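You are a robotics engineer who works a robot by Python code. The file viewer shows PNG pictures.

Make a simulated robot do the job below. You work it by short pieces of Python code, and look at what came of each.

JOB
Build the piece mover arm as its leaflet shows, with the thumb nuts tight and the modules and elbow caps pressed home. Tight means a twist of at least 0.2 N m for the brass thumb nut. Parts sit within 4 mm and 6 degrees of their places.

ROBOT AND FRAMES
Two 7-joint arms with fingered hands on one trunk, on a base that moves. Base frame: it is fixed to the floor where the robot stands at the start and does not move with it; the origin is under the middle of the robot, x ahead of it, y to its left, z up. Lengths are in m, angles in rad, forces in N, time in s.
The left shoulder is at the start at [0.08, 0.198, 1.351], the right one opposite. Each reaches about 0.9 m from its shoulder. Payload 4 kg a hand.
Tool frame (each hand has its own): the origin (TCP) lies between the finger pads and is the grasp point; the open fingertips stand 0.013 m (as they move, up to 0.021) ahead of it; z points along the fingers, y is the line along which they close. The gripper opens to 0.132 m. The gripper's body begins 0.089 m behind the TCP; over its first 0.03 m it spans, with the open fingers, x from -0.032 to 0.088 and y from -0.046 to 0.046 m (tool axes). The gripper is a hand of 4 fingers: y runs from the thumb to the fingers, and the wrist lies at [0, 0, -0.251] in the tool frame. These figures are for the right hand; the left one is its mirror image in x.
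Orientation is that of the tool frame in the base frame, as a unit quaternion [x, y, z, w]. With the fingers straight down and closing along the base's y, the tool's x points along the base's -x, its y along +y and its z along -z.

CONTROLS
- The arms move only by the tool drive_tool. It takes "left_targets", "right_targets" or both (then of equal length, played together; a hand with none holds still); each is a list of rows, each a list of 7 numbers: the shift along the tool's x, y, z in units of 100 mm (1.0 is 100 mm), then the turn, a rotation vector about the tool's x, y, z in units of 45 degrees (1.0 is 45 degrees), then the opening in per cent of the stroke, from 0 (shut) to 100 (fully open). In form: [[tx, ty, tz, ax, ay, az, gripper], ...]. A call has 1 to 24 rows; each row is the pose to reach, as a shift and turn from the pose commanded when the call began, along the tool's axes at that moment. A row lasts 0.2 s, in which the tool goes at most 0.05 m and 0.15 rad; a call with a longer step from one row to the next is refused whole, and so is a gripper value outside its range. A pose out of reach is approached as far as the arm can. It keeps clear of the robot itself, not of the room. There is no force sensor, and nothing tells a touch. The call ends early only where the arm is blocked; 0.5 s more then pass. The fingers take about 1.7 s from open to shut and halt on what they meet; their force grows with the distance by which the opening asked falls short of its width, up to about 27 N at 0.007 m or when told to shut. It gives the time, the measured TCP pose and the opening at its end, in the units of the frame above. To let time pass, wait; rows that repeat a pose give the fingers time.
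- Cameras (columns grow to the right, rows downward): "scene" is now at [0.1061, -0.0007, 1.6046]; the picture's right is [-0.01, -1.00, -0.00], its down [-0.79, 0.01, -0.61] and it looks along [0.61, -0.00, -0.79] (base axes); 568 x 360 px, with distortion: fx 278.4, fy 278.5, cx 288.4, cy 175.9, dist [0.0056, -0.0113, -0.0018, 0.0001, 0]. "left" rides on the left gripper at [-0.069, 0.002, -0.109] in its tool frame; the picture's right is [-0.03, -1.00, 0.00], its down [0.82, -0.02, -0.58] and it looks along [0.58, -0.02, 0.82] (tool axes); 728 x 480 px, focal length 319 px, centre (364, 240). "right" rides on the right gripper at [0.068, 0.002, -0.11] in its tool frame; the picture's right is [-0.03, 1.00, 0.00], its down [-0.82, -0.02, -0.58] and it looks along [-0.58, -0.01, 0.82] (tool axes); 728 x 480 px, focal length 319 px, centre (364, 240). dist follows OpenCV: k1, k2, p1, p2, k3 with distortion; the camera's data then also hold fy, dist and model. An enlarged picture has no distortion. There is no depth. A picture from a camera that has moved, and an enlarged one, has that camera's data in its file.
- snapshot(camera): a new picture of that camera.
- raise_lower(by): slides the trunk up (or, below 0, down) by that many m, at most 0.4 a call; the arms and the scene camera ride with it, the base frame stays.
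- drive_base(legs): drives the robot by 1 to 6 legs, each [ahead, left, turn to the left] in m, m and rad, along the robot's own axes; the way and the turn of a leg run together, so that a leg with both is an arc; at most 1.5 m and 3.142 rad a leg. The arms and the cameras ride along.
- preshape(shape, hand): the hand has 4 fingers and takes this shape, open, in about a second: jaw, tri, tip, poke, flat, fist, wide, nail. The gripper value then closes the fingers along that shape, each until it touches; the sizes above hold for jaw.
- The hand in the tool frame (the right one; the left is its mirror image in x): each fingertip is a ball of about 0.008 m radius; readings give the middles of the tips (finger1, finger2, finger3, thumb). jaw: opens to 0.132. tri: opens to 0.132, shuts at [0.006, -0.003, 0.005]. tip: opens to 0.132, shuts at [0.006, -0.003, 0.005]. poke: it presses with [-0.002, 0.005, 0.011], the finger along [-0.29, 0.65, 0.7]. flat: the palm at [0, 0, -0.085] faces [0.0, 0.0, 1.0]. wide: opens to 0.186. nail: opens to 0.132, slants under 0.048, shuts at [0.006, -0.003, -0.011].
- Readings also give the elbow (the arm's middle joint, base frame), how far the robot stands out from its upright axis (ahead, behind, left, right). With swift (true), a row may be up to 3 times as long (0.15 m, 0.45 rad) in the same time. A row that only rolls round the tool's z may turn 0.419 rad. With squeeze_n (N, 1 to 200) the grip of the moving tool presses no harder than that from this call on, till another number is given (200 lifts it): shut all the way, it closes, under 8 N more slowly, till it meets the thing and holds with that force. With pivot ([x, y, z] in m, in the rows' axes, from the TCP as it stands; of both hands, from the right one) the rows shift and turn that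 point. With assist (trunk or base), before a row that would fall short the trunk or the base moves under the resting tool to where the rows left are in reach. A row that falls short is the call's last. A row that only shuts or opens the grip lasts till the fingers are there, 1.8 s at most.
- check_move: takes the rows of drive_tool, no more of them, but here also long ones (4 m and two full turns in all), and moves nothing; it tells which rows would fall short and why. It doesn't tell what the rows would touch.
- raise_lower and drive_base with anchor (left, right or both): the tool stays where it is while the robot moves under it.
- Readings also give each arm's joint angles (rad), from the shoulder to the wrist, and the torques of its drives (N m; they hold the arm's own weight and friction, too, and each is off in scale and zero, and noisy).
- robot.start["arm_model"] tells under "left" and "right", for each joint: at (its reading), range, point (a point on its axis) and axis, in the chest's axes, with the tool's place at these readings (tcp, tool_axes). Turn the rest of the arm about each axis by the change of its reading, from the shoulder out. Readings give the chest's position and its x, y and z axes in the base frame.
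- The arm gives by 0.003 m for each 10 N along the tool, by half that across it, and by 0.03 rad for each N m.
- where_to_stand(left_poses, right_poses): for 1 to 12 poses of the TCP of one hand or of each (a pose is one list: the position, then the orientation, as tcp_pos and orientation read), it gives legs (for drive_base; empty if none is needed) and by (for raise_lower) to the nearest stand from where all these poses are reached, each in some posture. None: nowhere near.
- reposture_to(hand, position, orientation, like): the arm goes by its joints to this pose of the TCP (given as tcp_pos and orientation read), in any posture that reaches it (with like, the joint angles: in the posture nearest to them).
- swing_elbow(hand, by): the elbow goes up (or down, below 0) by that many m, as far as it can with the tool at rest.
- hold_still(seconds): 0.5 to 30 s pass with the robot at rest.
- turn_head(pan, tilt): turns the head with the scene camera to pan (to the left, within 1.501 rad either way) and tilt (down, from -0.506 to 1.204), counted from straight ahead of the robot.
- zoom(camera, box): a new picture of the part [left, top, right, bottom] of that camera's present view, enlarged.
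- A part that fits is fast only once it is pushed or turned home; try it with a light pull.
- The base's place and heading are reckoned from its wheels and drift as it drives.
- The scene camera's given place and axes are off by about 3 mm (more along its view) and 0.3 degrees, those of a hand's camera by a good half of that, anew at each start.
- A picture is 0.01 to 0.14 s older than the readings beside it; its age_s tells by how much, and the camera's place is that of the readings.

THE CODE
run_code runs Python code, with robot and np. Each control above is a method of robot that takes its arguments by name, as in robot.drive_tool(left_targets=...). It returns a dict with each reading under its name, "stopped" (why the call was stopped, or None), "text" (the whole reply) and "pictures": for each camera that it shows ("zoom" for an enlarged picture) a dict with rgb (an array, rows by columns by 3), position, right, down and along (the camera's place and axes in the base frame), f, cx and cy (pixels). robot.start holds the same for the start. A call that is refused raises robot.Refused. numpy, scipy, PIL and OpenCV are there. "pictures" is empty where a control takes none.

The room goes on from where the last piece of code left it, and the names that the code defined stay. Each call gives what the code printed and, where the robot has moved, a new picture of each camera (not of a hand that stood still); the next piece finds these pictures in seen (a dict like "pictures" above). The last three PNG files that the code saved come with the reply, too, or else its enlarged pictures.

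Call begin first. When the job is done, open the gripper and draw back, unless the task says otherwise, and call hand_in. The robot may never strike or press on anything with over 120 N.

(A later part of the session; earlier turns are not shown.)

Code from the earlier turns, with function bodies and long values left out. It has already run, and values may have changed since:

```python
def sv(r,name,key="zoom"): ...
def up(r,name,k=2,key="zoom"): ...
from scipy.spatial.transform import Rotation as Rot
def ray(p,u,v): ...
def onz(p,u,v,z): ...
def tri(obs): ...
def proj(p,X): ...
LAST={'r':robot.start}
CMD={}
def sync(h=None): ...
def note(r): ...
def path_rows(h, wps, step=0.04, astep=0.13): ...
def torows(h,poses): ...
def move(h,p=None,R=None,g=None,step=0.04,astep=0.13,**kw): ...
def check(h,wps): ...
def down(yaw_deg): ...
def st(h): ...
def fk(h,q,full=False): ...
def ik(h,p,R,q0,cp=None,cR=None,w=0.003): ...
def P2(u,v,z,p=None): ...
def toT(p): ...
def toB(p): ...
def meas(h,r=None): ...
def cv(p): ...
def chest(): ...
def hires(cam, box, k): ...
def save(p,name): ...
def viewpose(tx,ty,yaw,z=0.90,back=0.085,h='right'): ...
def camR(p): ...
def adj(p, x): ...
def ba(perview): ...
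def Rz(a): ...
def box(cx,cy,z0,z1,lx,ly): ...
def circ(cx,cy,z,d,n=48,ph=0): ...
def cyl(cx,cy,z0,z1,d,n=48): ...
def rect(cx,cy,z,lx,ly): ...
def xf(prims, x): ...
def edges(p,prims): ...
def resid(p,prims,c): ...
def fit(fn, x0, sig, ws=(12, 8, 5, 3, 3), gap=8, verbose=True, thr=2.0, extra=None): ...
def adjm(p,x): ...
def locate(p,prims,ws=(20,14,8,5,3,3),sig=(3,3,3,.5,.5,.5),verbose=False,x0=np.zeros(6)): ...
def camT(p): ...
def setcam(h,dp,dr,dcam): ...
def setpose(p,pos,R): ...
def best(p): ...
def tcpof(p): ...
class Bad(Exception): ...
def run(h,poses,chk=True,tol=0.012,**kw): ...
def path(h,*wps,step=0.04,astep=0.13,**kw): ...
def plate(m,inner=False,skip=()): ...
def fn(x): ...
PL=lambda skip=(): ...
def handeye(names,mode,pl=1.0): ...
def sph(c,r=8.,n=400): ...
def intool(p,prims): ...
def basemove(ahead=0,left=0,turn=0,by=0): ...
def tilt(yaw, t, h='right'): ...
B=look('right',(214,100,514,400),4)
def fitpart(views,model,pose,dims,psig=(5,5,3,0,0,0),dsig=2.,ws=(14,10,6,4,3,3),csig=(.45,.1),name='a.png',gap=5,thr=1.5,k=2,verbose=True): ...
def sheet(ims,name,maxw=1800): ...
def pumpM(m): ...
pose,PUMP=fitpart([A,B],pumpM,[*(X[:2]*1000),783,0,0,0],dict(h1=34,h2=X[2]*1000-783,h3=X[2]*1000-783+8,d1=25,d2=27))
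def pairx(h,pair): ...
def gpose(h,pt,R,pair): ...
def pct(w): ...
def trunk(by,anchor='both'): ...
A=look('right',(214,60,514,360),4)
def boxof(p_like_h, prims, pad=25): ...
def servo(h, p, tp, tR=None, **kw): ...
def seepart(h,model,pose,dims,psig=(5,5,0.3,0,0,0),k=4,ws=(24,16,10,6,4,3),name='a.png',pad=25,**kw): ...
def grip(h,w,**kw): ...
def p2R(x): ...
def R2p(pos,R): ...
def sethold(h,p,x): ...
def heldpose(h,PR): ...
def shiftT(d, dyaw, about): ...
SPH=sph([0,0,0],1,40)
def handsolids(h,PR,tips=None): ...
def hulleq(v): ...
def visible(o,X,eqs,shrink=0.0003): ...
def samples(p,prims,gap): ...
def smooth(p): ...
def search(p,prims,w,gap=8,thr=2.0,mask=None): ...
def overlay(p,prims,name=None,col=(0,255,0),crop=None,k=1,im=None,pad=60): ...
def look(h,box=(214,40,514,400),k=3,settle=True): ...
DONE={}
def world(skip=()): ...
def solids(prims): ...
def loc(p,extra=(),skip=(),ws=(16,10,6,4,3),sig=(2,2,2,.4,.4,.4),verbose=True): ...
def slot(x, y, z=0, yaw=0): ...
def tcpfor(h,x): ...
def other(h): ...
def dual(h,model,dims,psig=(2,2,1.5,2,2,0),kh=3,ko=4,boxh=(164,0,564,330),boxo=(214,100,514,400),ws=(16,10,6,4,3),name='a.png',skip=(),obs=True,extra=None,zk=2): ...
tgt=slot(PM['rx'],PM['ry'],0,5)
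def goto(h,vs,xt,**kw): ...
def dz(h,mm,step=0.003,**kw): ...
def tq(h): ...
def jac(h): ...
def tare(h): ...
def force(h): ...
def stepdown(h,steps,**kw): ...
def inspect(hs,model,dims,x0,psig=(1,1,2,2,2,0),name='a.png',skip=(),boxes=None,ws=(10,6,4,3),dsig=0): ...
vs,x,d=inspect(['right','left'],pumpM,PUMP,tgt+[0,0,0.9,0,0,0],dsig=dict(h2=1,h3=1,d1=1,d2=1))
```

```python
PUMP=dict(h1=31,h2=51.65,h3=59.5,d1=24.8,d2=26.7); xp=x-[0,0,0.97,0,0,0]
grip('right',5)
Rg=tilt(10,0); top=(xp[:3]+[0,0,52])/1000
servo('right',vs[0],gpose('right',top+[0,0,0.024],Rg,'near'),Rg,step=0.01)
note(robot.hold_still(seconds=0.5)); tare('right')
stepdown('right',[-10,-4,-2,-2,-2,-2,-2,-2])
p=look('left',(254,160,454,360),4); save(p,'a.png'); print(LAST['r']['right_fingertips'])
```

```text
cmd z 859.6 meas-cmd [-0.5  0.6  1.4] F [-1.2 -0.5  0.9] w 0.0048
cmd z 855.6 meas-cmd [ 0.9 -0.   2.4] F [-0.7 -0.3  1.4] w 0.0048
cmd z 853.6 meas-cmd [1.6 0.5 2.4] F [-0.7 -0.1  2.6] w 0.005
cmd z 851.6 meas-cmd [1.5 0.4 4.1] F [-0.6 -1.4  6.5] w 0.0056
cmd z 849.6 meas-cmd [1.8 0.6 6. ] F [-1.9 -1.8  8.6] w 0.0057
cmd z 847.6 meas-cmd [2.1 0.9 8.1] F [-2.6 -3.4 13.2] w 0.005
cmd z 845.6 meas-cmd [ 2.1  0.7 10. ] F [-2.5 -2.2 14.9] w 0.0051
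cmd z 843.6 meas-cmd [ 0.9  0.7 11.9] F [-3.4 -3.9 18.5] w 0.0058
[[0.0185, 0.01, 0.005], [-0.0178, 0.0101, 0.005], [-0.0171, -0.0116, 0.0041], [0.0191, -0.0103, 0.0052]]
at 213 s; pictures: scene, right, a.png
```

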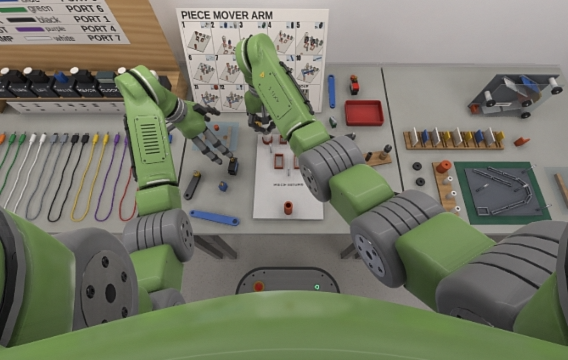

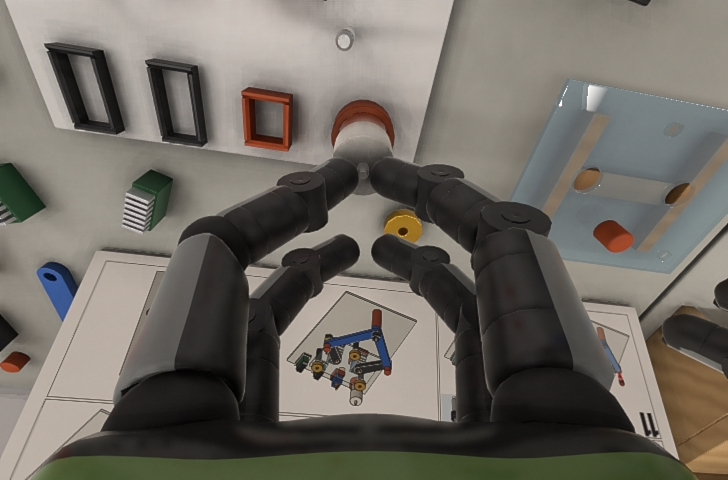

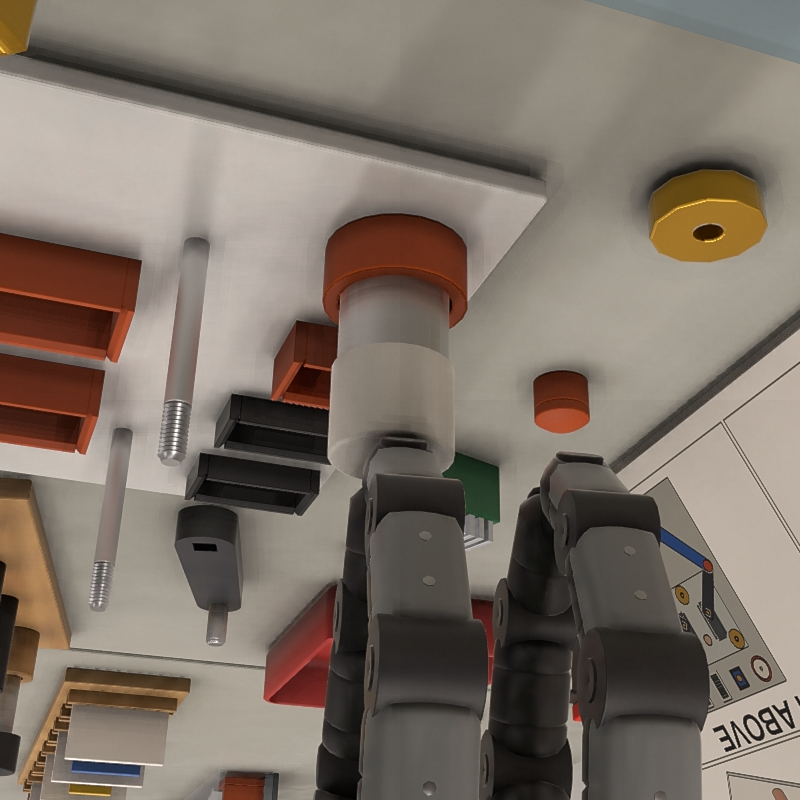

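```python
dz('right',15,step=0.005); dz('right',30,step=0.015); grip('right',60)
vs,x,d=inspect(['right','left'],pumpM,PUMP,xp); print((x-tgt).round(2)); DONE['pump']=(pumpM,PUMP,x)
path('right',([0.28,0.03,0.95],None,None),([0.25,-0.28,0.95],tilt(0,0),None))
path('left',([0.22,0.23,0.92],tilt(-60,10,'left'),None),([0.11,0.26,0.875],tilt(-60,0,'left'),None))
A=look('left',(214,60,514,360),4); save(A,'b.png')
move('left',[0.18,0.24,0.875],tilt(-135,0,'left'))
B=look('left',(214,60,514,360),4); save(B,'c.png'); st('left')
```

```text
fit: n 371 inl 347 med 0.17
  cam right corr [ 0.08  0.15 -0.27  0.2   0.   -0.03] sd [0.34 0.3  0.15 0.08 0.08 0.05]
fit: n 595 inl 510 med 0.31
  cam left corr [ 0.41  0.36  0.29  0.19 -0.11 -0.  ] sd [0.28 0.25 0.31 0.05 0.05 0.04]
fit: n 496 inl 364 med 0.44
pose [295.35  78.34 789.37  -0.18  -0.1    5.08] sd [0.14 0.18 0.06 0.22 0.18 0.  ] 
[-0.35 -0.29  0.07 -0.18 -0.1   0.  ]
STOPPED: stopped in row 7 (left hand): the arm was blocked (arm near the robot's body); the commanded pose is now the measured one
!! off left 0.0346 0.052 ["stopped in row 7 (left hand): the arm was blocked (arm near the robot's body); the commanded pose is now the measured one"]
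Traceback (most recent call last):
  File "code50", line 5, in <module>
    path('left',([0.22,0.23,0.92],tilt(-60,10,'left'),None),([0.11,0.26,0.875],tilt(-60,0,'left'),None))
    ~~~~^^^^^^^^^^^^^^^^^^^^^^^^^^^^^^^^^^^^^^^^^^^^^^^^^^^^^^^^^^^^^^^^^^^^^^^^^^^^^^^^^^^^^^^^^^^^^^^^
  File "code26", line 16, in path
    def path(h,*wps,step=0.04,astep=0.13,**kw): return run(h,path_rows(h,wps,step,astep),**kw)
                                                       ~~~^^^^^^^^^^^^^^^^^^^^^^^^^^^^^^^^^^^^
  File "code26", line 14, in run
    print('!! off',h,round(e,4),round(ea,3),[l for l in r['text'].split('\n') if 'short' in l or 'block' in l or 'stop' in l]); sync(h); raise Bad('off')
                                                                                                                                         ^^^^^^^^^^^^^^^^
Bad: off
at 224 s; pictures: scene, right, left, a.png
```

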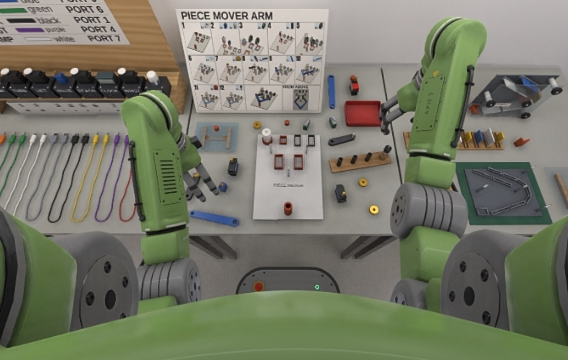

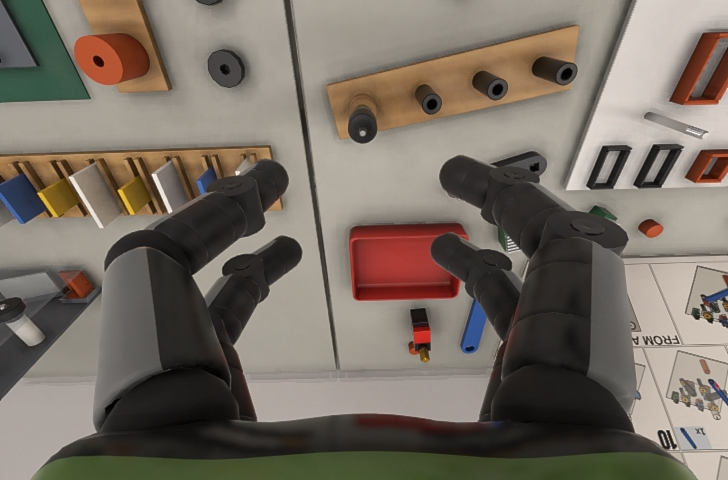

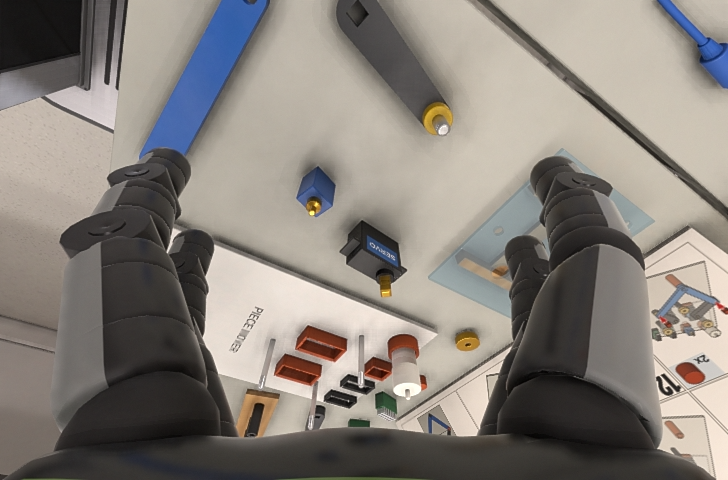

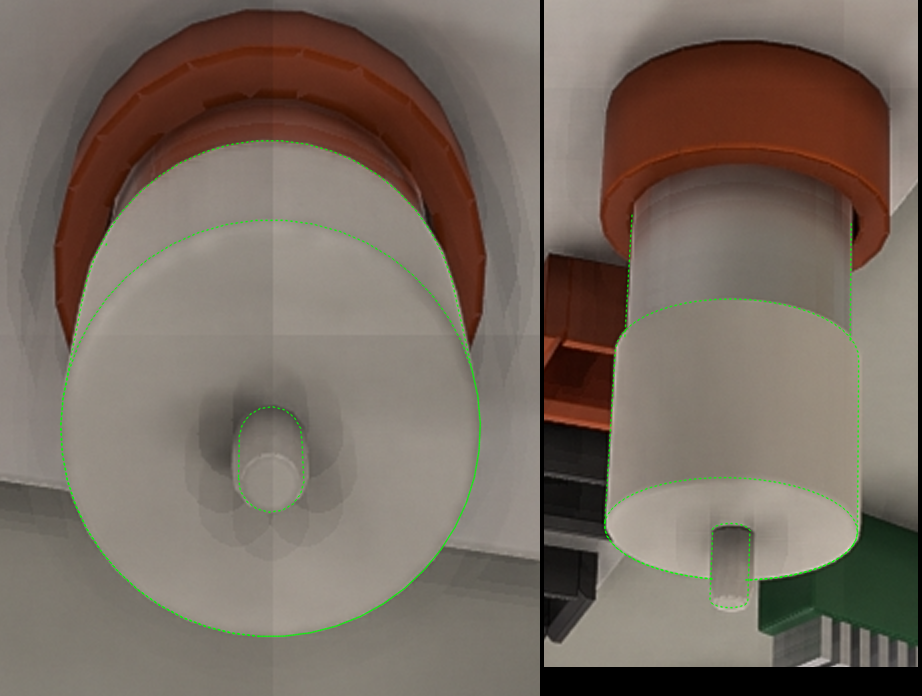

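```python
st('left'); print(LAST['r']['left_elbow'])
def shoulder(h):
    cp,cR=chest(); return cp+cR@np.array([0.0788,0.1975 if h=='left' else -0.1975,0])
def guard(h,poses):
    s=shoulder(h); sg=1 if h=='left' else -1
    for p,R,g in poses[-1:]+poses:
        w=p+R.apply([0,0,-0.251])-s; d=np.hypot(*w[:2]); out=sg*np.arctan2(w[1],w[0])
        if d<np.interp(out,[-0.3,0.1],[0.30,0.345]): raise Bad('too near the shoulder %.3f %.2f'%(d,out))
_run=run
def run(h,poses,**kw):
    if not kw.pop('near',False): guard(h,poses)
    return _run(h,poses,**kw)
move('left',CMD['left'][0]+[0.07,0,0.03],near=True)
basemove(-0.07)
move('left',[0.12,0.26,0.875],tilt(-60,0,'left'))
A=look('left',(214,60,514,400),4); save(A,'b.png')
move('left',[0.18,0.24,0.875],tilt(-135,0,'left'))
B=look('left',(214,60,514,400),4); save(B,'c.png'); st('left')
```

```text
left t 223.7 pos [0.1414 0.2508 0.8862] err mm [0. 0. 0.] rot err deg [0. 0. 0.] w 0.132 q [0.171, -0.627, 1.197, 1.381, 2.206, 2.505, -0.627]
[0.4053, 0.2617, 1.0587]
base in T [-0.3332  0.008   0.    ] 0.19405546715826283 chest z 1.316
left t 232.5 pos [0.1803 0.2406 0.875 ] err mm [0.3043 0.6382 0.    ] rot err deg [-0.0052  0.2562  0.0008] w 0.132 q [0.075, -0.192, 1.178, 0.829, 2.306, 2.29, -1.703]
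at 233 s; pictures: scene, right, left, b.png, c.png
```

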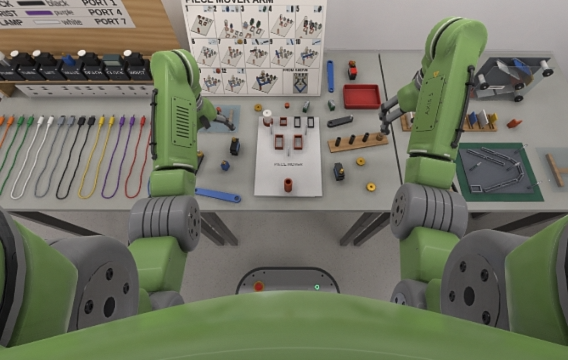

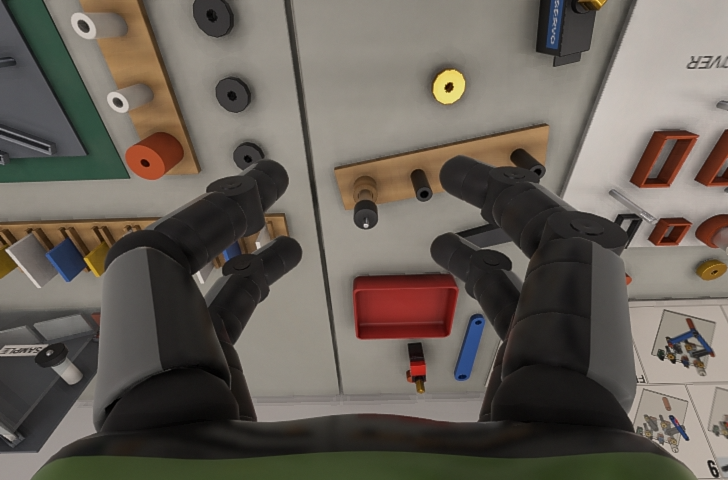

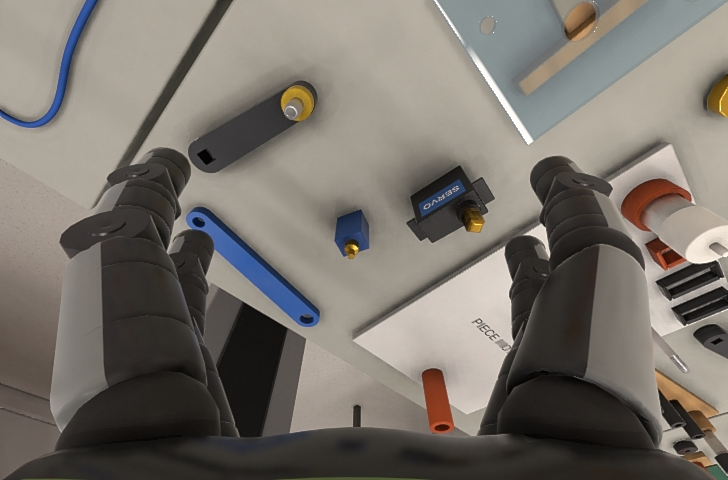

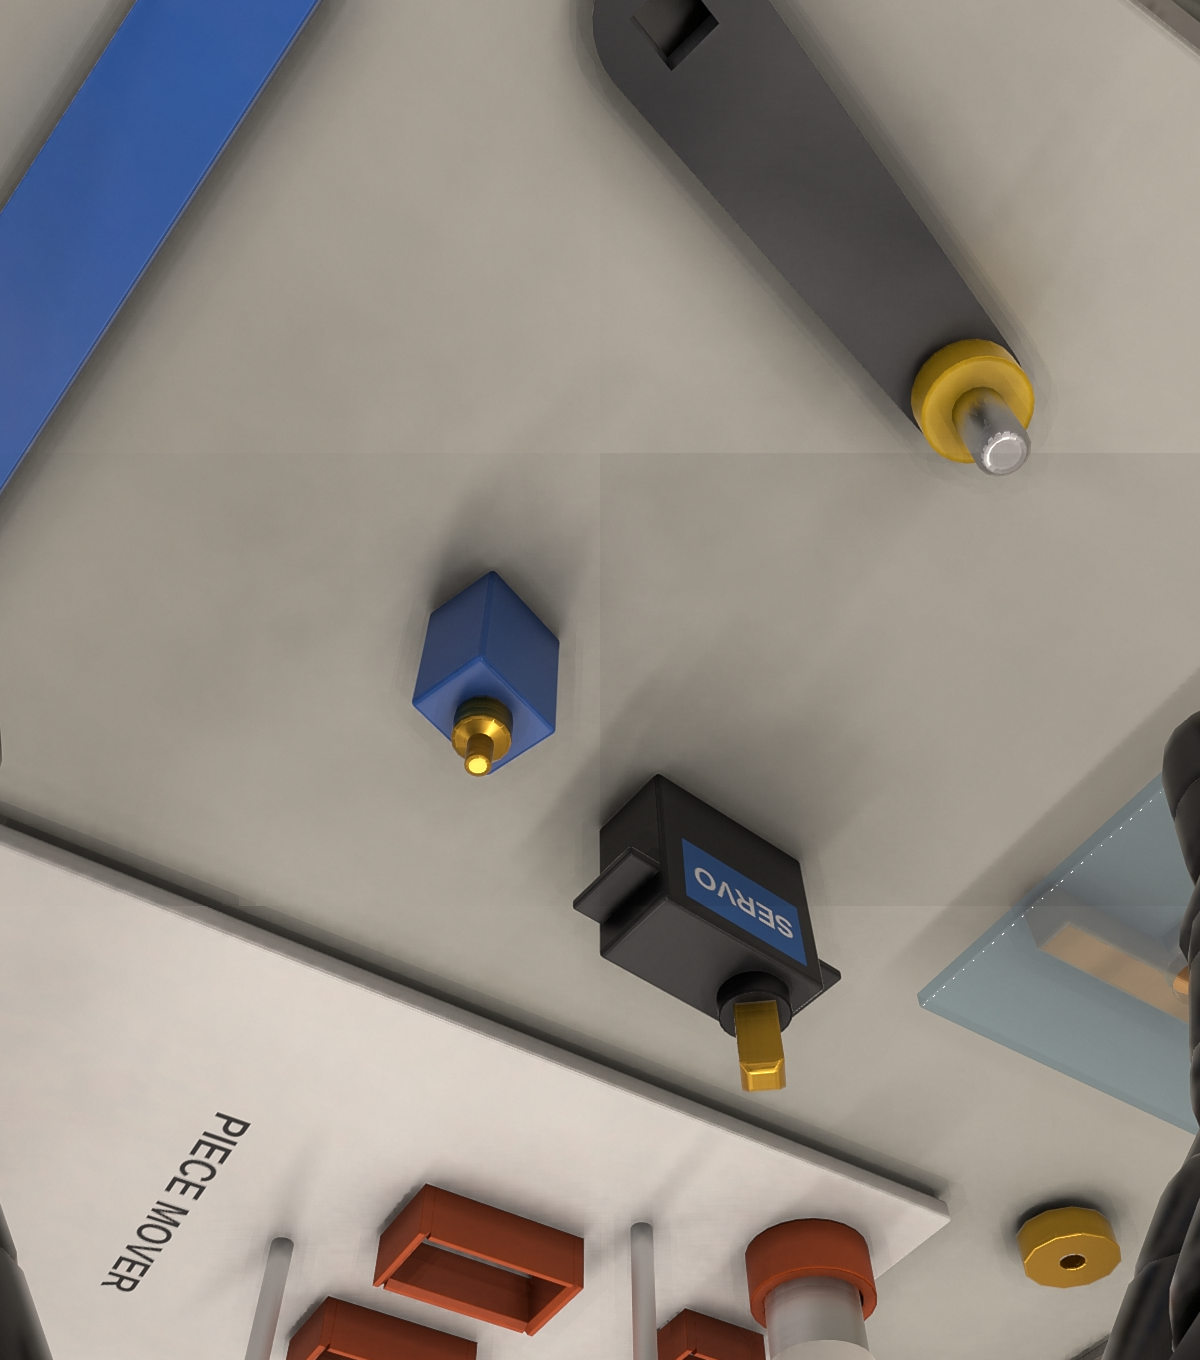

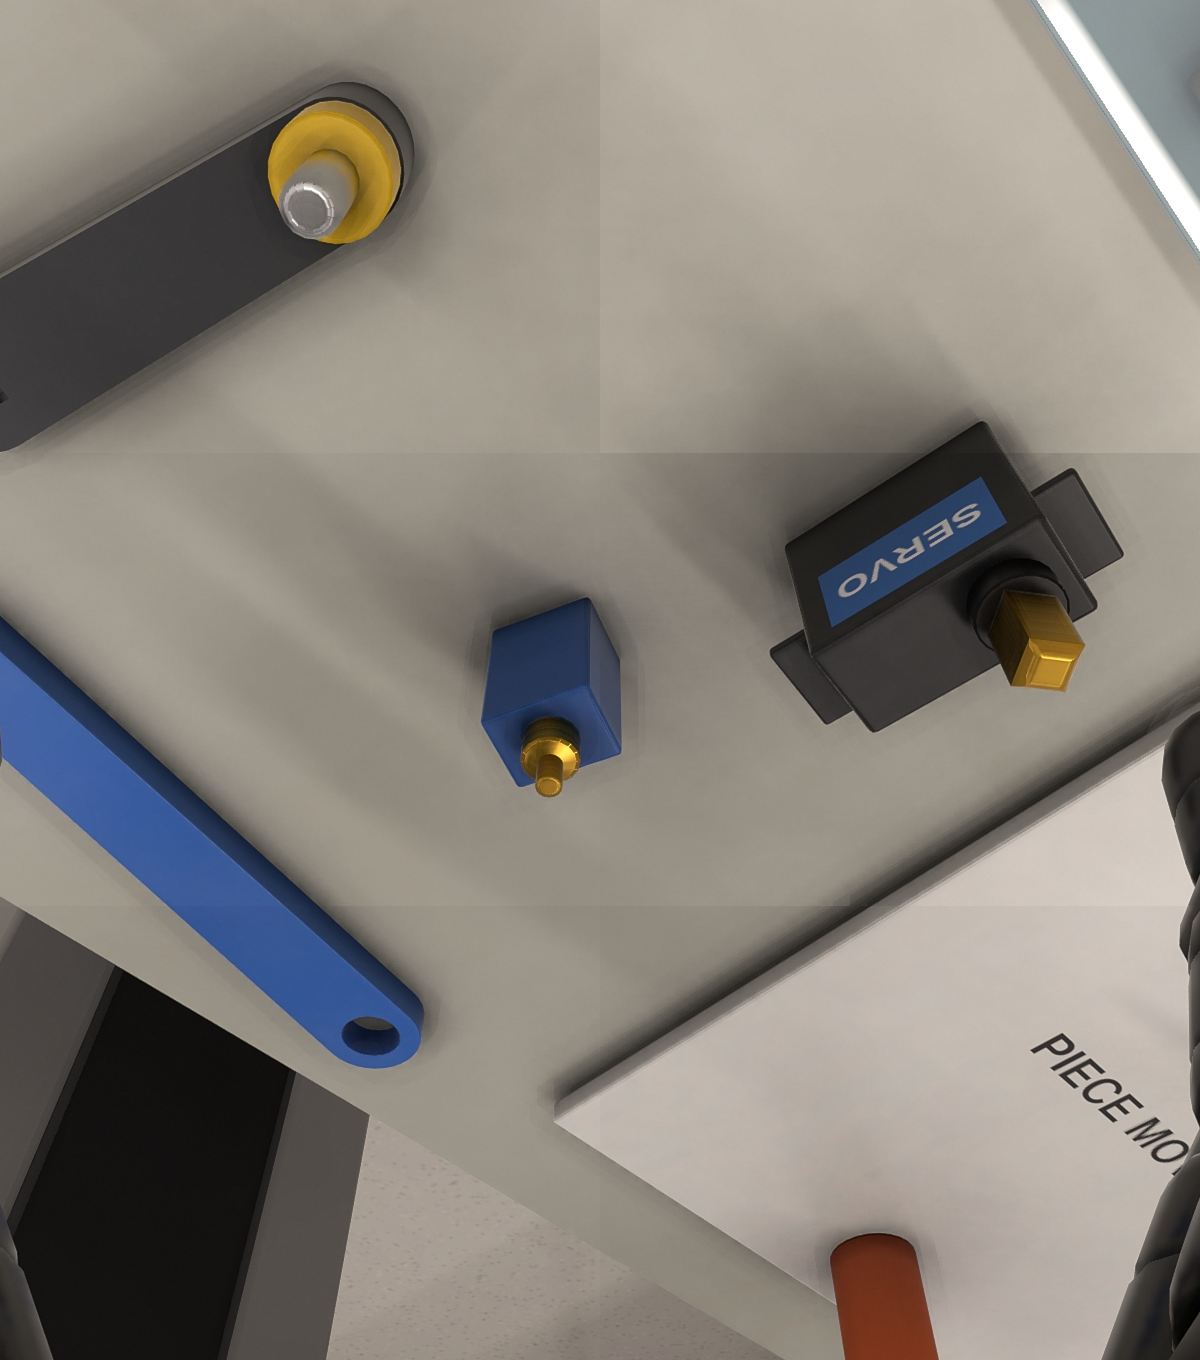

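```python
def reanchor(ps,**kw):
    ds=[];ys=[];ab=[];qs=[]
    for p in ps:
        q=loc(p,ws=(40,30,20,12,8,5,3),sig=(5,5,1.5,.3,.3,.3),**kw); qs.append(q)
        (P0,R0),(P1,R1)=tcpof(p),tcpof(q); ds.append(P1-P0); ys.append(np.degrees((R1*R0.inv()).as_rotvec())); ab.append(P0)
    print('shift',np.array(ds)*1000,np.array(ys)); shiftT(np.mean(ds,0),np.mean(ys,0)[2],np.mean(ab,0)); return qs
A,B=reanchor([A,B])
print(tri([(A,478,765),(B,548,787)]),tri([(A,763,1081),(B,1052,674)]))
for uv in [(482,720),(588,686),(622,753),(519,786)]: print(onz(B,*uv,0.811))
for uv in [(812,657),(1042,517),(1098,606),(874,732)]: print(onz(B,*uv,0.821))
print(tri([(A,483,657),(B,482,720)]),tri([(A,555,731),(B,588,686)]),tri([(A,665,895),(B,812,657)]),tri([(A,657,775),(B,786,546)]))
```

```text
Traceback (most recent call last):
  File "code43", line 88, in loc
    q,xx,sd=locate(q,world(skip),ws=ws,sig=sig,verbose=verbose)
            ~~~~~~^^^^^^^^^^^^^^^^^^^^^^^^^^^^^^^^^^^^^^^^^^^^^
  File "code23", line 4, in locate
    x,sd=fit(lambda x:[(adjm(p,x),prims)],x0,sig,ws=ws,verbose=verbose); return adjm(p,x),x,sd
         ~~~^^^^^^^^^^^^^^^^^^^^^^^^^^^^^^^^^^^^^^^^^^^^^^^^^^^^^^^^^^^
  File "code21", line 59, in fit
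    r0=res(x); Jm=[]
  File "code21", line 57, in res
    def res(x): return np.concatenate([resid(p,pr,c) for (p,pr),c in zip(fn(x),cs) if c is not None])
                       ~~~~~~~~~~~~~~^^^^^^^^^^^^^^^^^^^^^^^^^^^^^^^^^^^^^^^^^^^^^^^^^^^^^^^^^^^^^^^^
ValueError: need at least one array to concatenate
at 233 s; pictures: none, as the robot has not moved
```

```python
for p in (A,B):
    q=dict(p); s=samples(q,world(),8); print(None if s is None else len(s[0]))
    q['occ']=[]; s=samples(q,world(),8); print(None if s is None else len(s[0]))
    print([int(visible(p['position'],np.array([[0.2,0.04,0.8]]),[e])[0]) for e in p['occ']])
print([ (k,int(visible(A['position'],np.array([[0.15,0.04,0.8]]),[hulleq(v)])[0])) for k,v in world() if k=='hull'])
```

```text
216
388
[1, 1, 1, 1, 1, 1, 1, 1, 1, 1, 1, 1, 1, 1, 1, 1, 1, 1, 1, 1, 1, 1, 1, 1, 1, 1]
140
178
[1, 1, 1, 1, 1, 1, 1, 0, 1, 1, 1, 1, 1, 1, 1, 1, 1, 1, 1, 1, 1, 1, 1, 1, 1, 1]
[('hull', 1), ('hull', 1), ('hull', 1), ('hull', 1), ('hull', 1), ('hull', 1), ('hull', 1), ('hull', 1), ('hull', 1), ('hull', 1), ('hull', 1), ('hull', 1), ('hull', 1)]
at 233 s; pictures: none, as the robot has not moved
```

```python
for p in (A,B):
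    xx=np.zeros(6)
    for w in (40,30,20,12,8,5,3):
        try:
            xx,sd=fit(lambda x:[(adjm(p,x),world())],xx,(5,5,1.5,.3,.3,.3),ws=(w,)); print(w,xx)
        except Exception as e: print(w,e); break
```

```text
fit: n 216 inl 89 med 1.61
40 [-5.6896 19.2696  4.7232  2.5019  1.1673  0.7517]
30 need at least one array to concatenate
fit: n 140 inl 111 med 0.53
40 [ 7.0667  9.4564  5.622   0.8732 -1.077  -0.2054]
fit: n 62 inl 62 med 0.06
30 [ 7.0367  9.4093  5.6239  0.8339 -1.073  -0.283 ]
fit: n 62 inl 62 med 0.05
20 [ 7.0296  9.398   5.6242  0.8289 -1.0725 -0.2932]
fit: n 61 inl 61 med 0.05
12 [ 7.0319  9.4016  5.6241  0.8304 -1.0726 -0.2902]
fit: n 61 inl 61 med 0.05
8 [ 7.0312  9.4005  5.6241  0.83   -1.0726 -0.2909]
fit: n 61 inl 61 med 0.05
5 [ 7.0311  9.4004  5.6241  0.8299 -1.0726 -0.2911]
fit: n 61 inl 61 med 0.05
3 [ 7.0314  9.4009  5.6241  0.83   -1.0726 -0.2909]
at 233 s; pictures: none, as the robot has not moved
```

```python
sheet([overlay(A,world())[700:],overlay(B,world())[700:]],'a.png',2000)
print(LAST['r']['robot x, y, heading'])
```

```text
[0.1998, 0.0974, -0.179]
at 233 s; pictures: a.png
```

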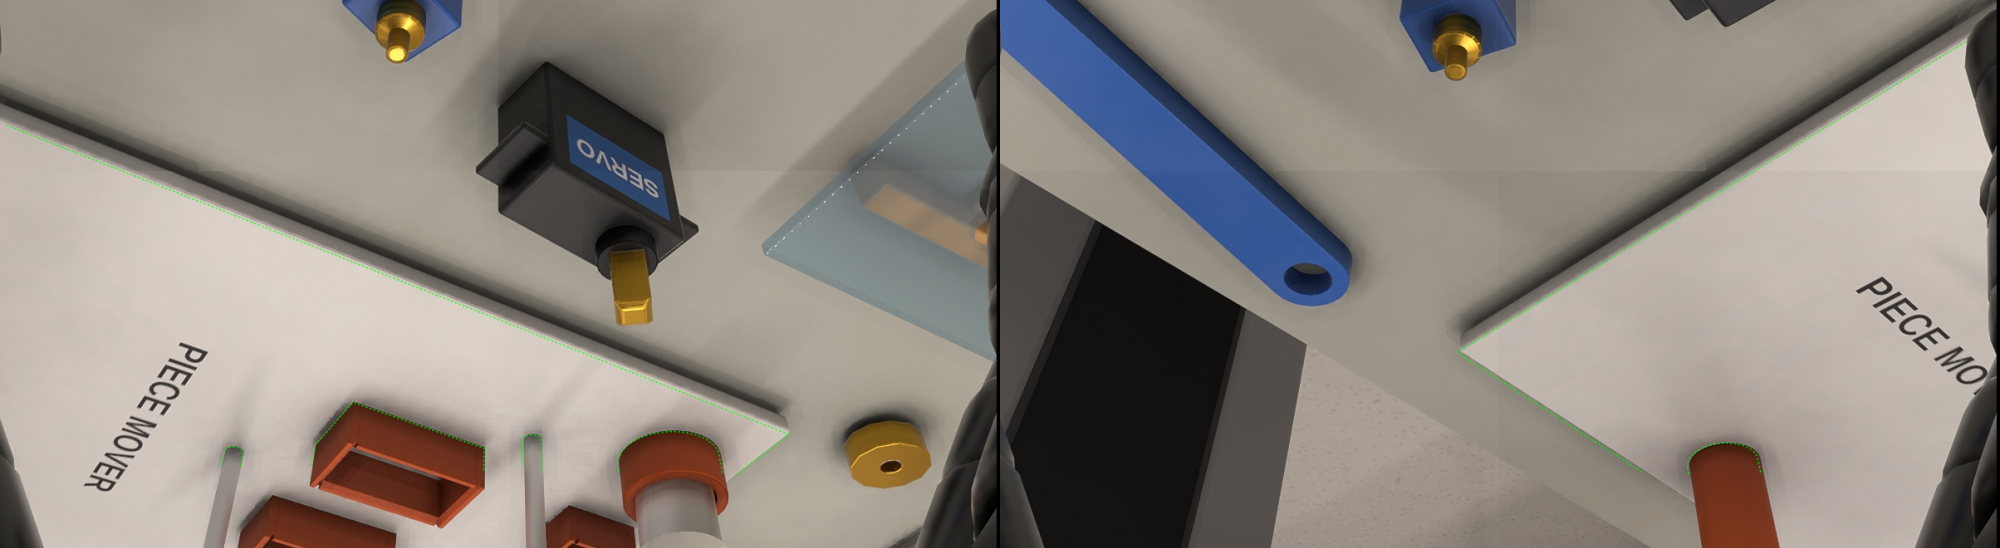

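```python
import inspect as _i
def handsolids(h,PR,tips=None):
    tips=np.array(LAST['r'][h+'_fingertips'] if tips is None else tips)*1000; P,R=PR; out=[]
    for t in tips:
        y=abs(t[1]); s=np.sign(t[1]); x=np.sign(t[0])*18; ys=[4,14.5,28,41,74]
        d=np.array([x,s*np.interp(y,ys,[22,31,43,54,74]),np.interp(y,ys,[-7,-8,-9,-11,-16])])
        m=np.array([x,s*np.interp(y,ys,[40,45,52,58,64]),np.interp(y,ys,[-38,-40,-43,-46,-50])]); b=np.array([x,s*29,-90]); t=np.array([x,t[1],t[2]])
        S2=SPH*[1.15,1,1]
        out+=[np.vstack([t+SPH*9,d+SPH*9]),np.vstack([d+S2*9.8,m+S2*10.3]),np.vstack([m+S2*10.5,b+S2*11])]
    out.append(box(0,0,-140,-91,60,90))
    return [P+R.apply(v/1000) for v in out]
def reanchor(ps,**kw):
    ds=[];ys=[];ab=[];qs=[]
    for p in ps:
        q=loc(p,ws=(12,10,8,5,3),sig=(2,2,.7,.15,.15,.15),**kw); qs.append(q)
        (P0,R0),(P1,R1)=tcpof(p),tcpof(q); ds.append(P1-P0); ys.append(np.degrees((R1*R0.inv()).as_rotvec())); ab.append(P0)
    print('shift',np.array(ds)*1000,np.array(ys)); shiftT(np.mean(ds,0),np.mean(ys,0)[2],np.mean(ab,0)); return qs
for p in (A,B): p['occ']=[hulleq(v) for v in handsolids('left',tcpof(p))]
A,B=reanchor([A,B])
print(tri([(A,478,765),(B,548,787)]),tri([(A,763,1081),(B,1052,674)]))
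for uv in [(482,720),(588,686),(622,753),(519,786)]: print(onz(B,*uv,0.811))
for uv in [(812,657),(1042,517),(1098,606),(874,732)]: print(onz(B,*uv,0.821))
print(tri([(A,483,657),(B,482,720)]),tri([(A,555,731),(B,588,686)]),tri([(A,665,895),(B,812,657)]),tri([(A,657,775),(B,786,546)]))
```

```text
fit: n 393 inl 364 med 0.25
  cam left corr [-0.34  1.41 -0.06  0.16  0.02  0.07] sd [0.66 0.39 0.32 0.07 0.1  0.05]
fit: n 171 inl 158 med 0.20
  cam left corr [-0.38  1.07 -0.15  0.08 -0.01  0.11] sd [0.75 0.57 0.56 0.1  0.13 0.07]
shift [[ 0.1801 -0.8447  0.674 ]
 [-0.7084 -0.1846  0.6451]] [[ 0.1668  0.0323 -0.0482]
 [ 0.0214 -0.0971 -0.0921]]
(array([0.1329, 0.203 , 0.8238]), [0.1, 0.1]) (array([0.2056, 0.1765, 0.8375]), [0.04, 0.04])
[0.1275 0.214  0.811 ]
[0.1452 0.2067 0.811 ]
[0.1398 0.1927 0.811 ]
[0.1219 0.1999 0.811 ]
[0.1783 0.1917 0.821 ]
[0.2165 0.1877 0.821 ]
[0.2145 0.1694 0.821 ]
[0.1766 0.1737 0.821 ]
(array([0.1271, 0.2135, 0.8104]), [0.21, 0.21]) (array([0.1447, 0.2062, 0.81  ]), [0.03, 0.03]) (array([0.1773, 0.1896, 0.8173]), [0.14, 0.14]) (array([0.1775, 0.1895, 0.7814]), [0.2, 0.2])
at 233 s; pictures: none, as the robot has not moved
```

```python
ZT=781.3
_o=np.array([[1,0,0],[0,1,0],[0,0,1],[.707,.707,0],[.707,0,.707],[0,.707,.707],[.577,.577,.577]])
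def rbox(cx,cy,z0,z1,lx,ly,r=1.):
    c=np.array([cx,cy,(z0+z1)/2]); hf=np.array([lx/2,ly/2,(z1-z0)/2])-r
    return np.vstack([c+np.array(s)*(hf+r*_o) for s in [(a,b,d) for a in(1,-1) for b in(1,-1) for d in(1,-1)]])
def rcyl(cx,cy,z0,z1,d,r=0.8,n=36):
    k=0.293*r; return np.vstack([circ(cx,cy,z0,d-2*r,n),circ(cx,cy,z0+k,d-2*k,n),circ(cx,cy,z0+r,d,n),circ(cx,cy,z1-r,d,n),circ(cx,cy,z1-k,d-2*k,n),circ(cx,cy,z1,d-2*r,n)])
def rot2(v,a,c=(0,0)): c=np.array([*c,0]); return (v-c)@Rz(np.radians(a)).T+c
def valveM(m): return [('hull',rbox(0,0,0,m['h'],m['l'],m['w'],m['r'])),('hull',rcyl(0,0,m['h']-1,m['h2'],m['d2'],.6,24)),('hull',rcyl(0,0,m['h2']-1,m['h3'],m['d3'],.5,16))]
valveP,VALVE=fitpart([A,B],valveM,[132.9,203,ZT,0,0,-22.4],dict(h=30,l=20,w=16,r=1,h2=35,d2=10,h3=42.5,d3=4),psig=(3,3,.3,0,0,5),dsig=1.,ws=(8,6,4,3,3),name='a.png',k=2)
def servoM(m):
    sq=lambda z,s: rot2(rect(m['sx'],0,z,s,s),m['sa'],(m['sx'],0))
    return [('hull',rbox(0,0,0,m['h'],m['l'],m['w'],m['r'])),('hull',rbox(0,0,m['e0'],m['e1'],m['el'],m['ew'],.5)),('hull',cyl(m['sx'],0,m['h']-1,m['h2'],m['d2'],32)),
            ('hull',np.vstack([sq(m['h2']-1,m['s']),sq(m['h3']-m['c'],m['s']),sq(m['h3'],m['s']-2*m['c'])])),('loop',sq(m['h3'],m['s']-2*m['c']))]
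servoLP,SERVO=fitpart([A,B],servoM,[195.8,177.8,ZT,0,0,-6],dict(h=36.3,l=40,w=20,r=1,e0=26,e1=28.5,el=54,ew=18,sx=10,h2=40,d2=13,s=8,sa=45,h3=56.3,c=1),psig=(3,3,.3,0,0,3),dsig=1.5,ws=(10,8,6,4,3,3),name='b.png',k=2)
```

```text
fit: n 292 inl 274 med 0.21
pose [132.96 203.16 781.28   0.     0.   -21.  ] sd [0.43 0.48 0.29 0.   0.   0.47] {'h': 30.09, 'l': 19.89, 'w': 15.88, 'r': 1.14, 'h2': 36.24, 'd2': 9.76, 'h3': 42.52, 'd3': 4.07}
fit: n 586 inl 556 med 0.14
pose [195.68 178.25 781.3    0.     0.    -6.68] sd [0.42 0.51 0.29 0.   0.   0.14] {'h': 36.5, 'l': 39.45, 'w': 19.73, 'r': 0.86, 'e0': 26.88, 'e1': 29.05, 'el': 53.69, 'ew': 17.8, 'sx': 9.96, 'h2': 41.56, 'd2': 13.83, 's': 7.88, 'sa': 45.08, 'h3': 56.75, 'c': 1.82}
at 233 s; pictures: a.png, b.png
```

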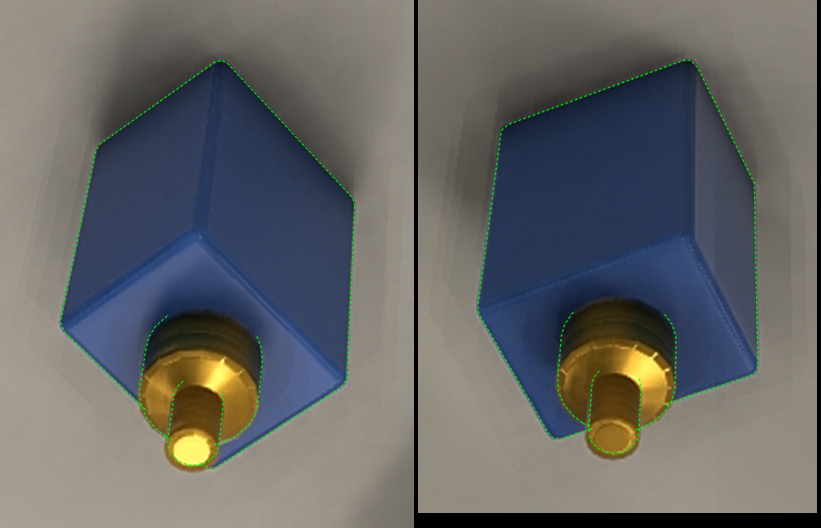

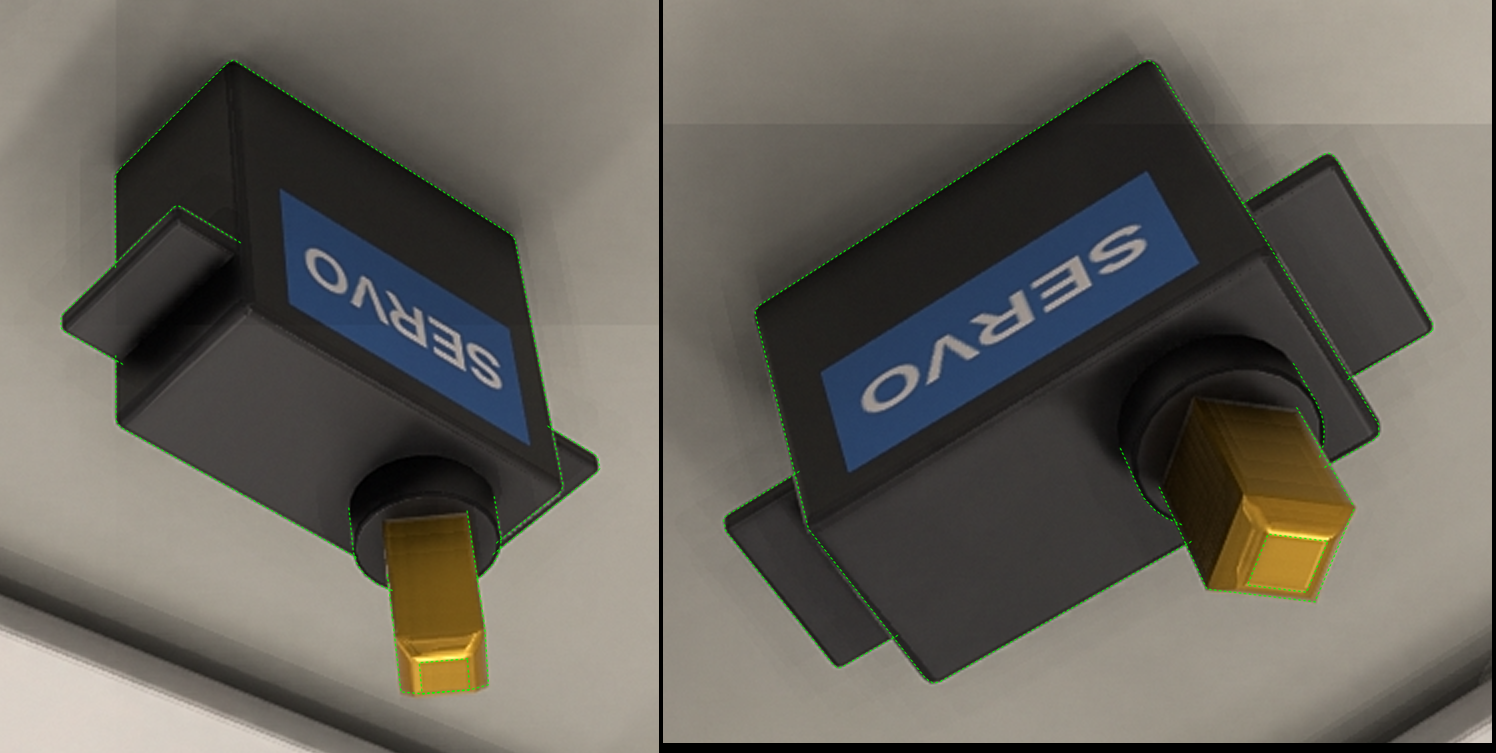

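```python
def gpt(x,gl): return x[:3]/1000+p2R(x).apply(np.array(gl,float)/1000)
def approach(h,model,dims,x,gl,rel,pair,w,hover=35,psig=(5,5,0.3,0,0,5),t=0,high=None,ws=(24,16,10,6,4,3),roll=0):
    Rg=lambda x: tilt(x[5]+rel,t,h)*Rot.from_euler('x',roll,degrees=True)
    P=gpose(h,gpt(x,gl),Rg(x),pair)
    zt=max(P[2]+hover/1000,high or 0); c=CMD[h][0]
    path(h,([c[0],c[1],max(c[2],zt)],None,pct(w)),([P[0],P[1],max(c[2],zt)],Rg(x),None),step=0.035)
    move(h,P+[0,0,hover/1000],step=0.015); note(robot.hold_still(seconds=0.8))
    p,x1=seepart(h,model,x,dims,psig=psig,ws=ws,name='a.png')
    if np.linalg.norm(x1[:2]-x[:2])>6 or LASTFIT['inl']<0.45: raise Bad('part not where expected')
    servo(h,p,gpose(h,gpt(x1,gl),Rg(x1),pair)+[0,0,hover/1000*0.7],Rg(x1),step=0.01)
    dz(h,-hover*0.7+3,step=0.008)
    p,x2=seepart(h,model,x1,dims,psig=psig,ws=(14,10,6,4,3),name='b.png')
    P=gpose(h,gpt(x2,gl),Rg(x2),pair); print('rest',((P-tcpof(p)[0])*1000).round(2))
    if np.linalg.norm((P-tcpof(p)[0])[:2])>0.003: raise Bad('off')
    servo(h,p,P,Rg(x2),step=0.004); return x2
LASTFIT={}
_fit=fit
def fit(fn,x0,sig,ws=(12,8,5,3,3),gap=8,verbose=True,thr=2.0):
    x,sd=_fit(fn,x0,sig,ws=ws,gap=gap,verbose=False,thr=thr)
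    vs=fn(x); cs=[search(p,pr,3,gap,thr) for p,pr in vs]; r=np.concatenate([resid(p,pr,c) for (p,pr),c in zip(vs,cs) if c is not None]); n=sum(c['n'] for c in cs if c)
    LASTFIT.update(inl=(abs(r)<1.5).sum()/n,n=n)
    if verbose: print('fit: n',n,'inl %.2f'%LASTFIT['inl'],'med %.2f'%np.median(abs(r)),end=' | ')
    return x,sd
def close(h,model,dims,x,sq=(6,15),psig=(2,2,.3,3,3,4),name='c.png'):
    for s in sq: w=grip(h,0,squeeze_n=s)
    print('width',w,LAST['r'][h+'_fingertips'])
    p,x=seepart(h,model,x,dims,psig=psig,ws=(14,10,6,4,3),name=name); sethold(h,p,x); return x
valveP=approach('left',valveM,VALVE,valveP,[0,0,23],0,'far',30,high=0.87)
```

```text
fit: n 192 inl 0.85 med 0.52 | pose [132.98 201.58 781.19   0.     0.   -20.96] sd [0.13 0.06 0.25 0.   0.   0.37] 
fit: n 222 inl 0.71 med 0.84 | pose [132.29 202.53 781.03   0.     0.   -20.46] sd [0.14 0.06 0.21 0.   0.   0.35] 
rest [ 0.03  0.41 -2.57]
at 244 s; pictures: scene, left, a.png, b.png
```

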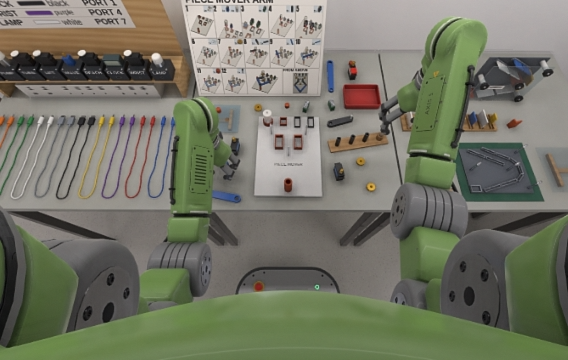

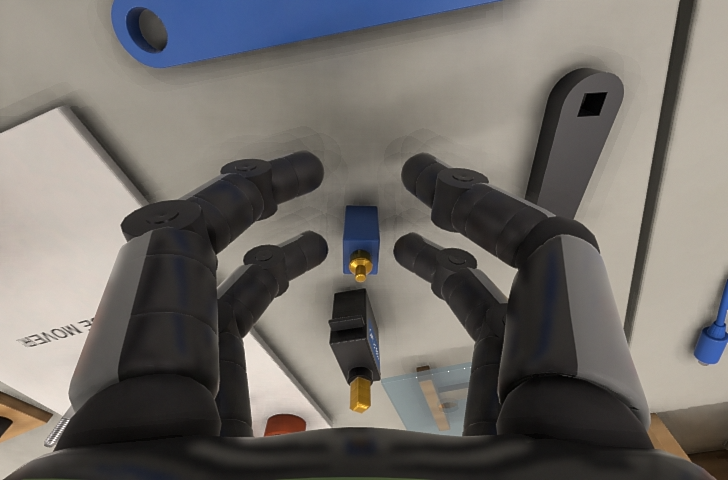

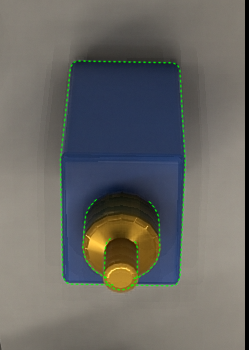

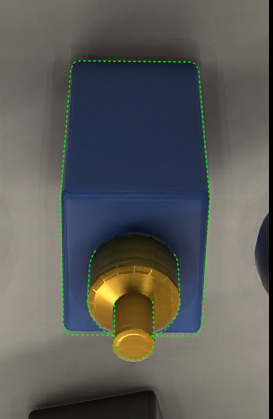

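```python
def close(h,model,dims,x,w=0,sq=(6,15),psig=(2,2,.3,3,3,4),name='c.png'):
    for s in sq: ww=grip(h,w,squeeze_n=s); print('width',ww,LAST['r'][h+'_fingertips'])
    p,x=seepart(h,model,x,dims,psig=psig,ws=(14,10,6,4,3),name=name); sethold(h,p,x); return x
def inhand(h,model,dims,psig=(2,2,.7,3,3,4),name='d.png'):
    p=look(h,boxof(h,xf(model(dims),heldpose(h,CMD[h]))),4)
    x,_=fitpart([p],model,heldpose(h,tcpof(p)),dims,psig=psig,dsig=0,csig=(0,0),ws=(14,10,6,4,3),name=name,k=1); sethold(h,p,x); return x
x=close('left',valveM,VALVE,valveP,w=9)
dz('left',15,step=0.005); x=inhand('left',valveM,VALVE)
```

```text
width 0.0112 [[-0.0175, 0.0063, 0.0017], [0.0173, 0.0147, 0.0047], [0.0181, -0.0141, 0.0056], [-0.0182, -0.0087, 0.0032]]
width 0.0079 [[-0.0178, 0.0114, 0.0052], [0.0181, 0.0145, 0.0058], [0.0182, -0.0137, 0.006], [-0.0179, -0.0119, 0.006]]
fit: n 226 inl 0.75 med 0.45 | pose [131.54 202.5  780.91   0.01  -0.19 -20.5 ] sd [0.13 0.1  0.24 0.19 0.25 0.37] 
in hand mm [18.1592  0.453  28.2354] axis [-0.0026  0.0004 -1.    ]
fit: n 225 inl 0.84 med 0.54 | pose [132.86 202.09 795.7    0.8   -0.05 -20.97] sd [0.18 0.11 0.33 0.24 0.3  0.33] 
in hand mm [18.4551  0.2265 28.8316] axis [ 0.0043  0.0126 -0.9999]
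at 250 s; pictures: scene, left, c.png, d.png
```

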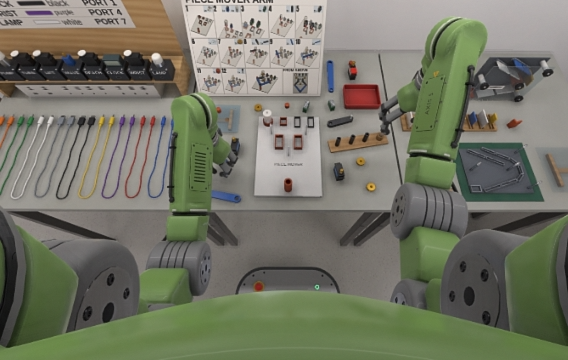

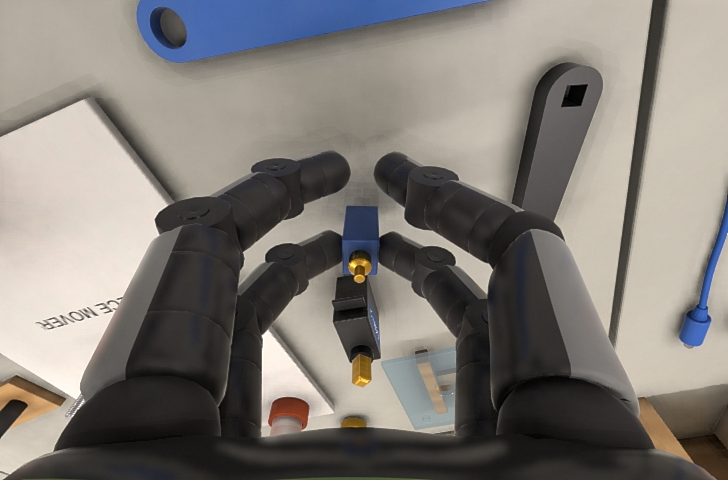

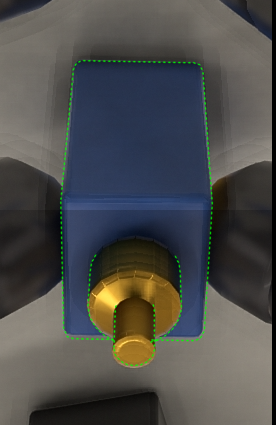

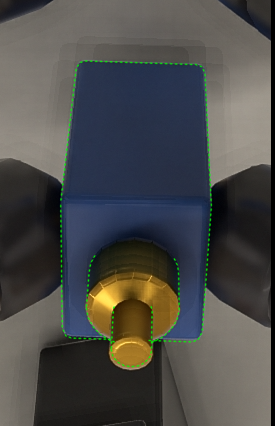

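```python
def setdown(h,x,w,up=35,over=1.0):
    P,R=tcpfor(h,np.array(x,float)); path(h,([P[0],P[1],CMD[h][0][2]],R,None),step=0.02)
    move(h,P+[0,0,0.004],step=0.006); note(robot.hold_still(seconds=0.5)); tare(h); stepdown(h,[-2,-2-over])
    grip(h,w,squeeze_n=200); dz(h,up,step=0.01)
valveP=np.array([118,192,ZT,0,0,-45.]); setdown('left',valveP,30,up=45)
valveP=approach('left',valveM,VALVE,valveP,[0,0,24],-90,'near',34)
```

```text
cmd z 812.0 meas-cmd [ 0.2 -0.6  1.4] F [ 0.2 -0.1 -0.4] w 0.008
cmd z 809.0 meas-cmd [ 0.2 -0.4 -0.2] F [-0.2 -0.2  0.1] w 0.0081
fit: n 233 inl 0.86 med 0.84 | pose [118.78 193.48 781.11   0.     0.   -44.8 ] sd [0.07 0.06 0.24 0.   0.   0.43] 
fit: n 275 inl 0.80 med 0.52 | pose [118.57 193.85 780.76   0.     0.   -45.47] sd [0.05 0.05 0.17 0.   0.   0.28] 
rest [-0.86  0.83 -3.23]
at 266 s; pictures: scene, left, a.png, b.png
```

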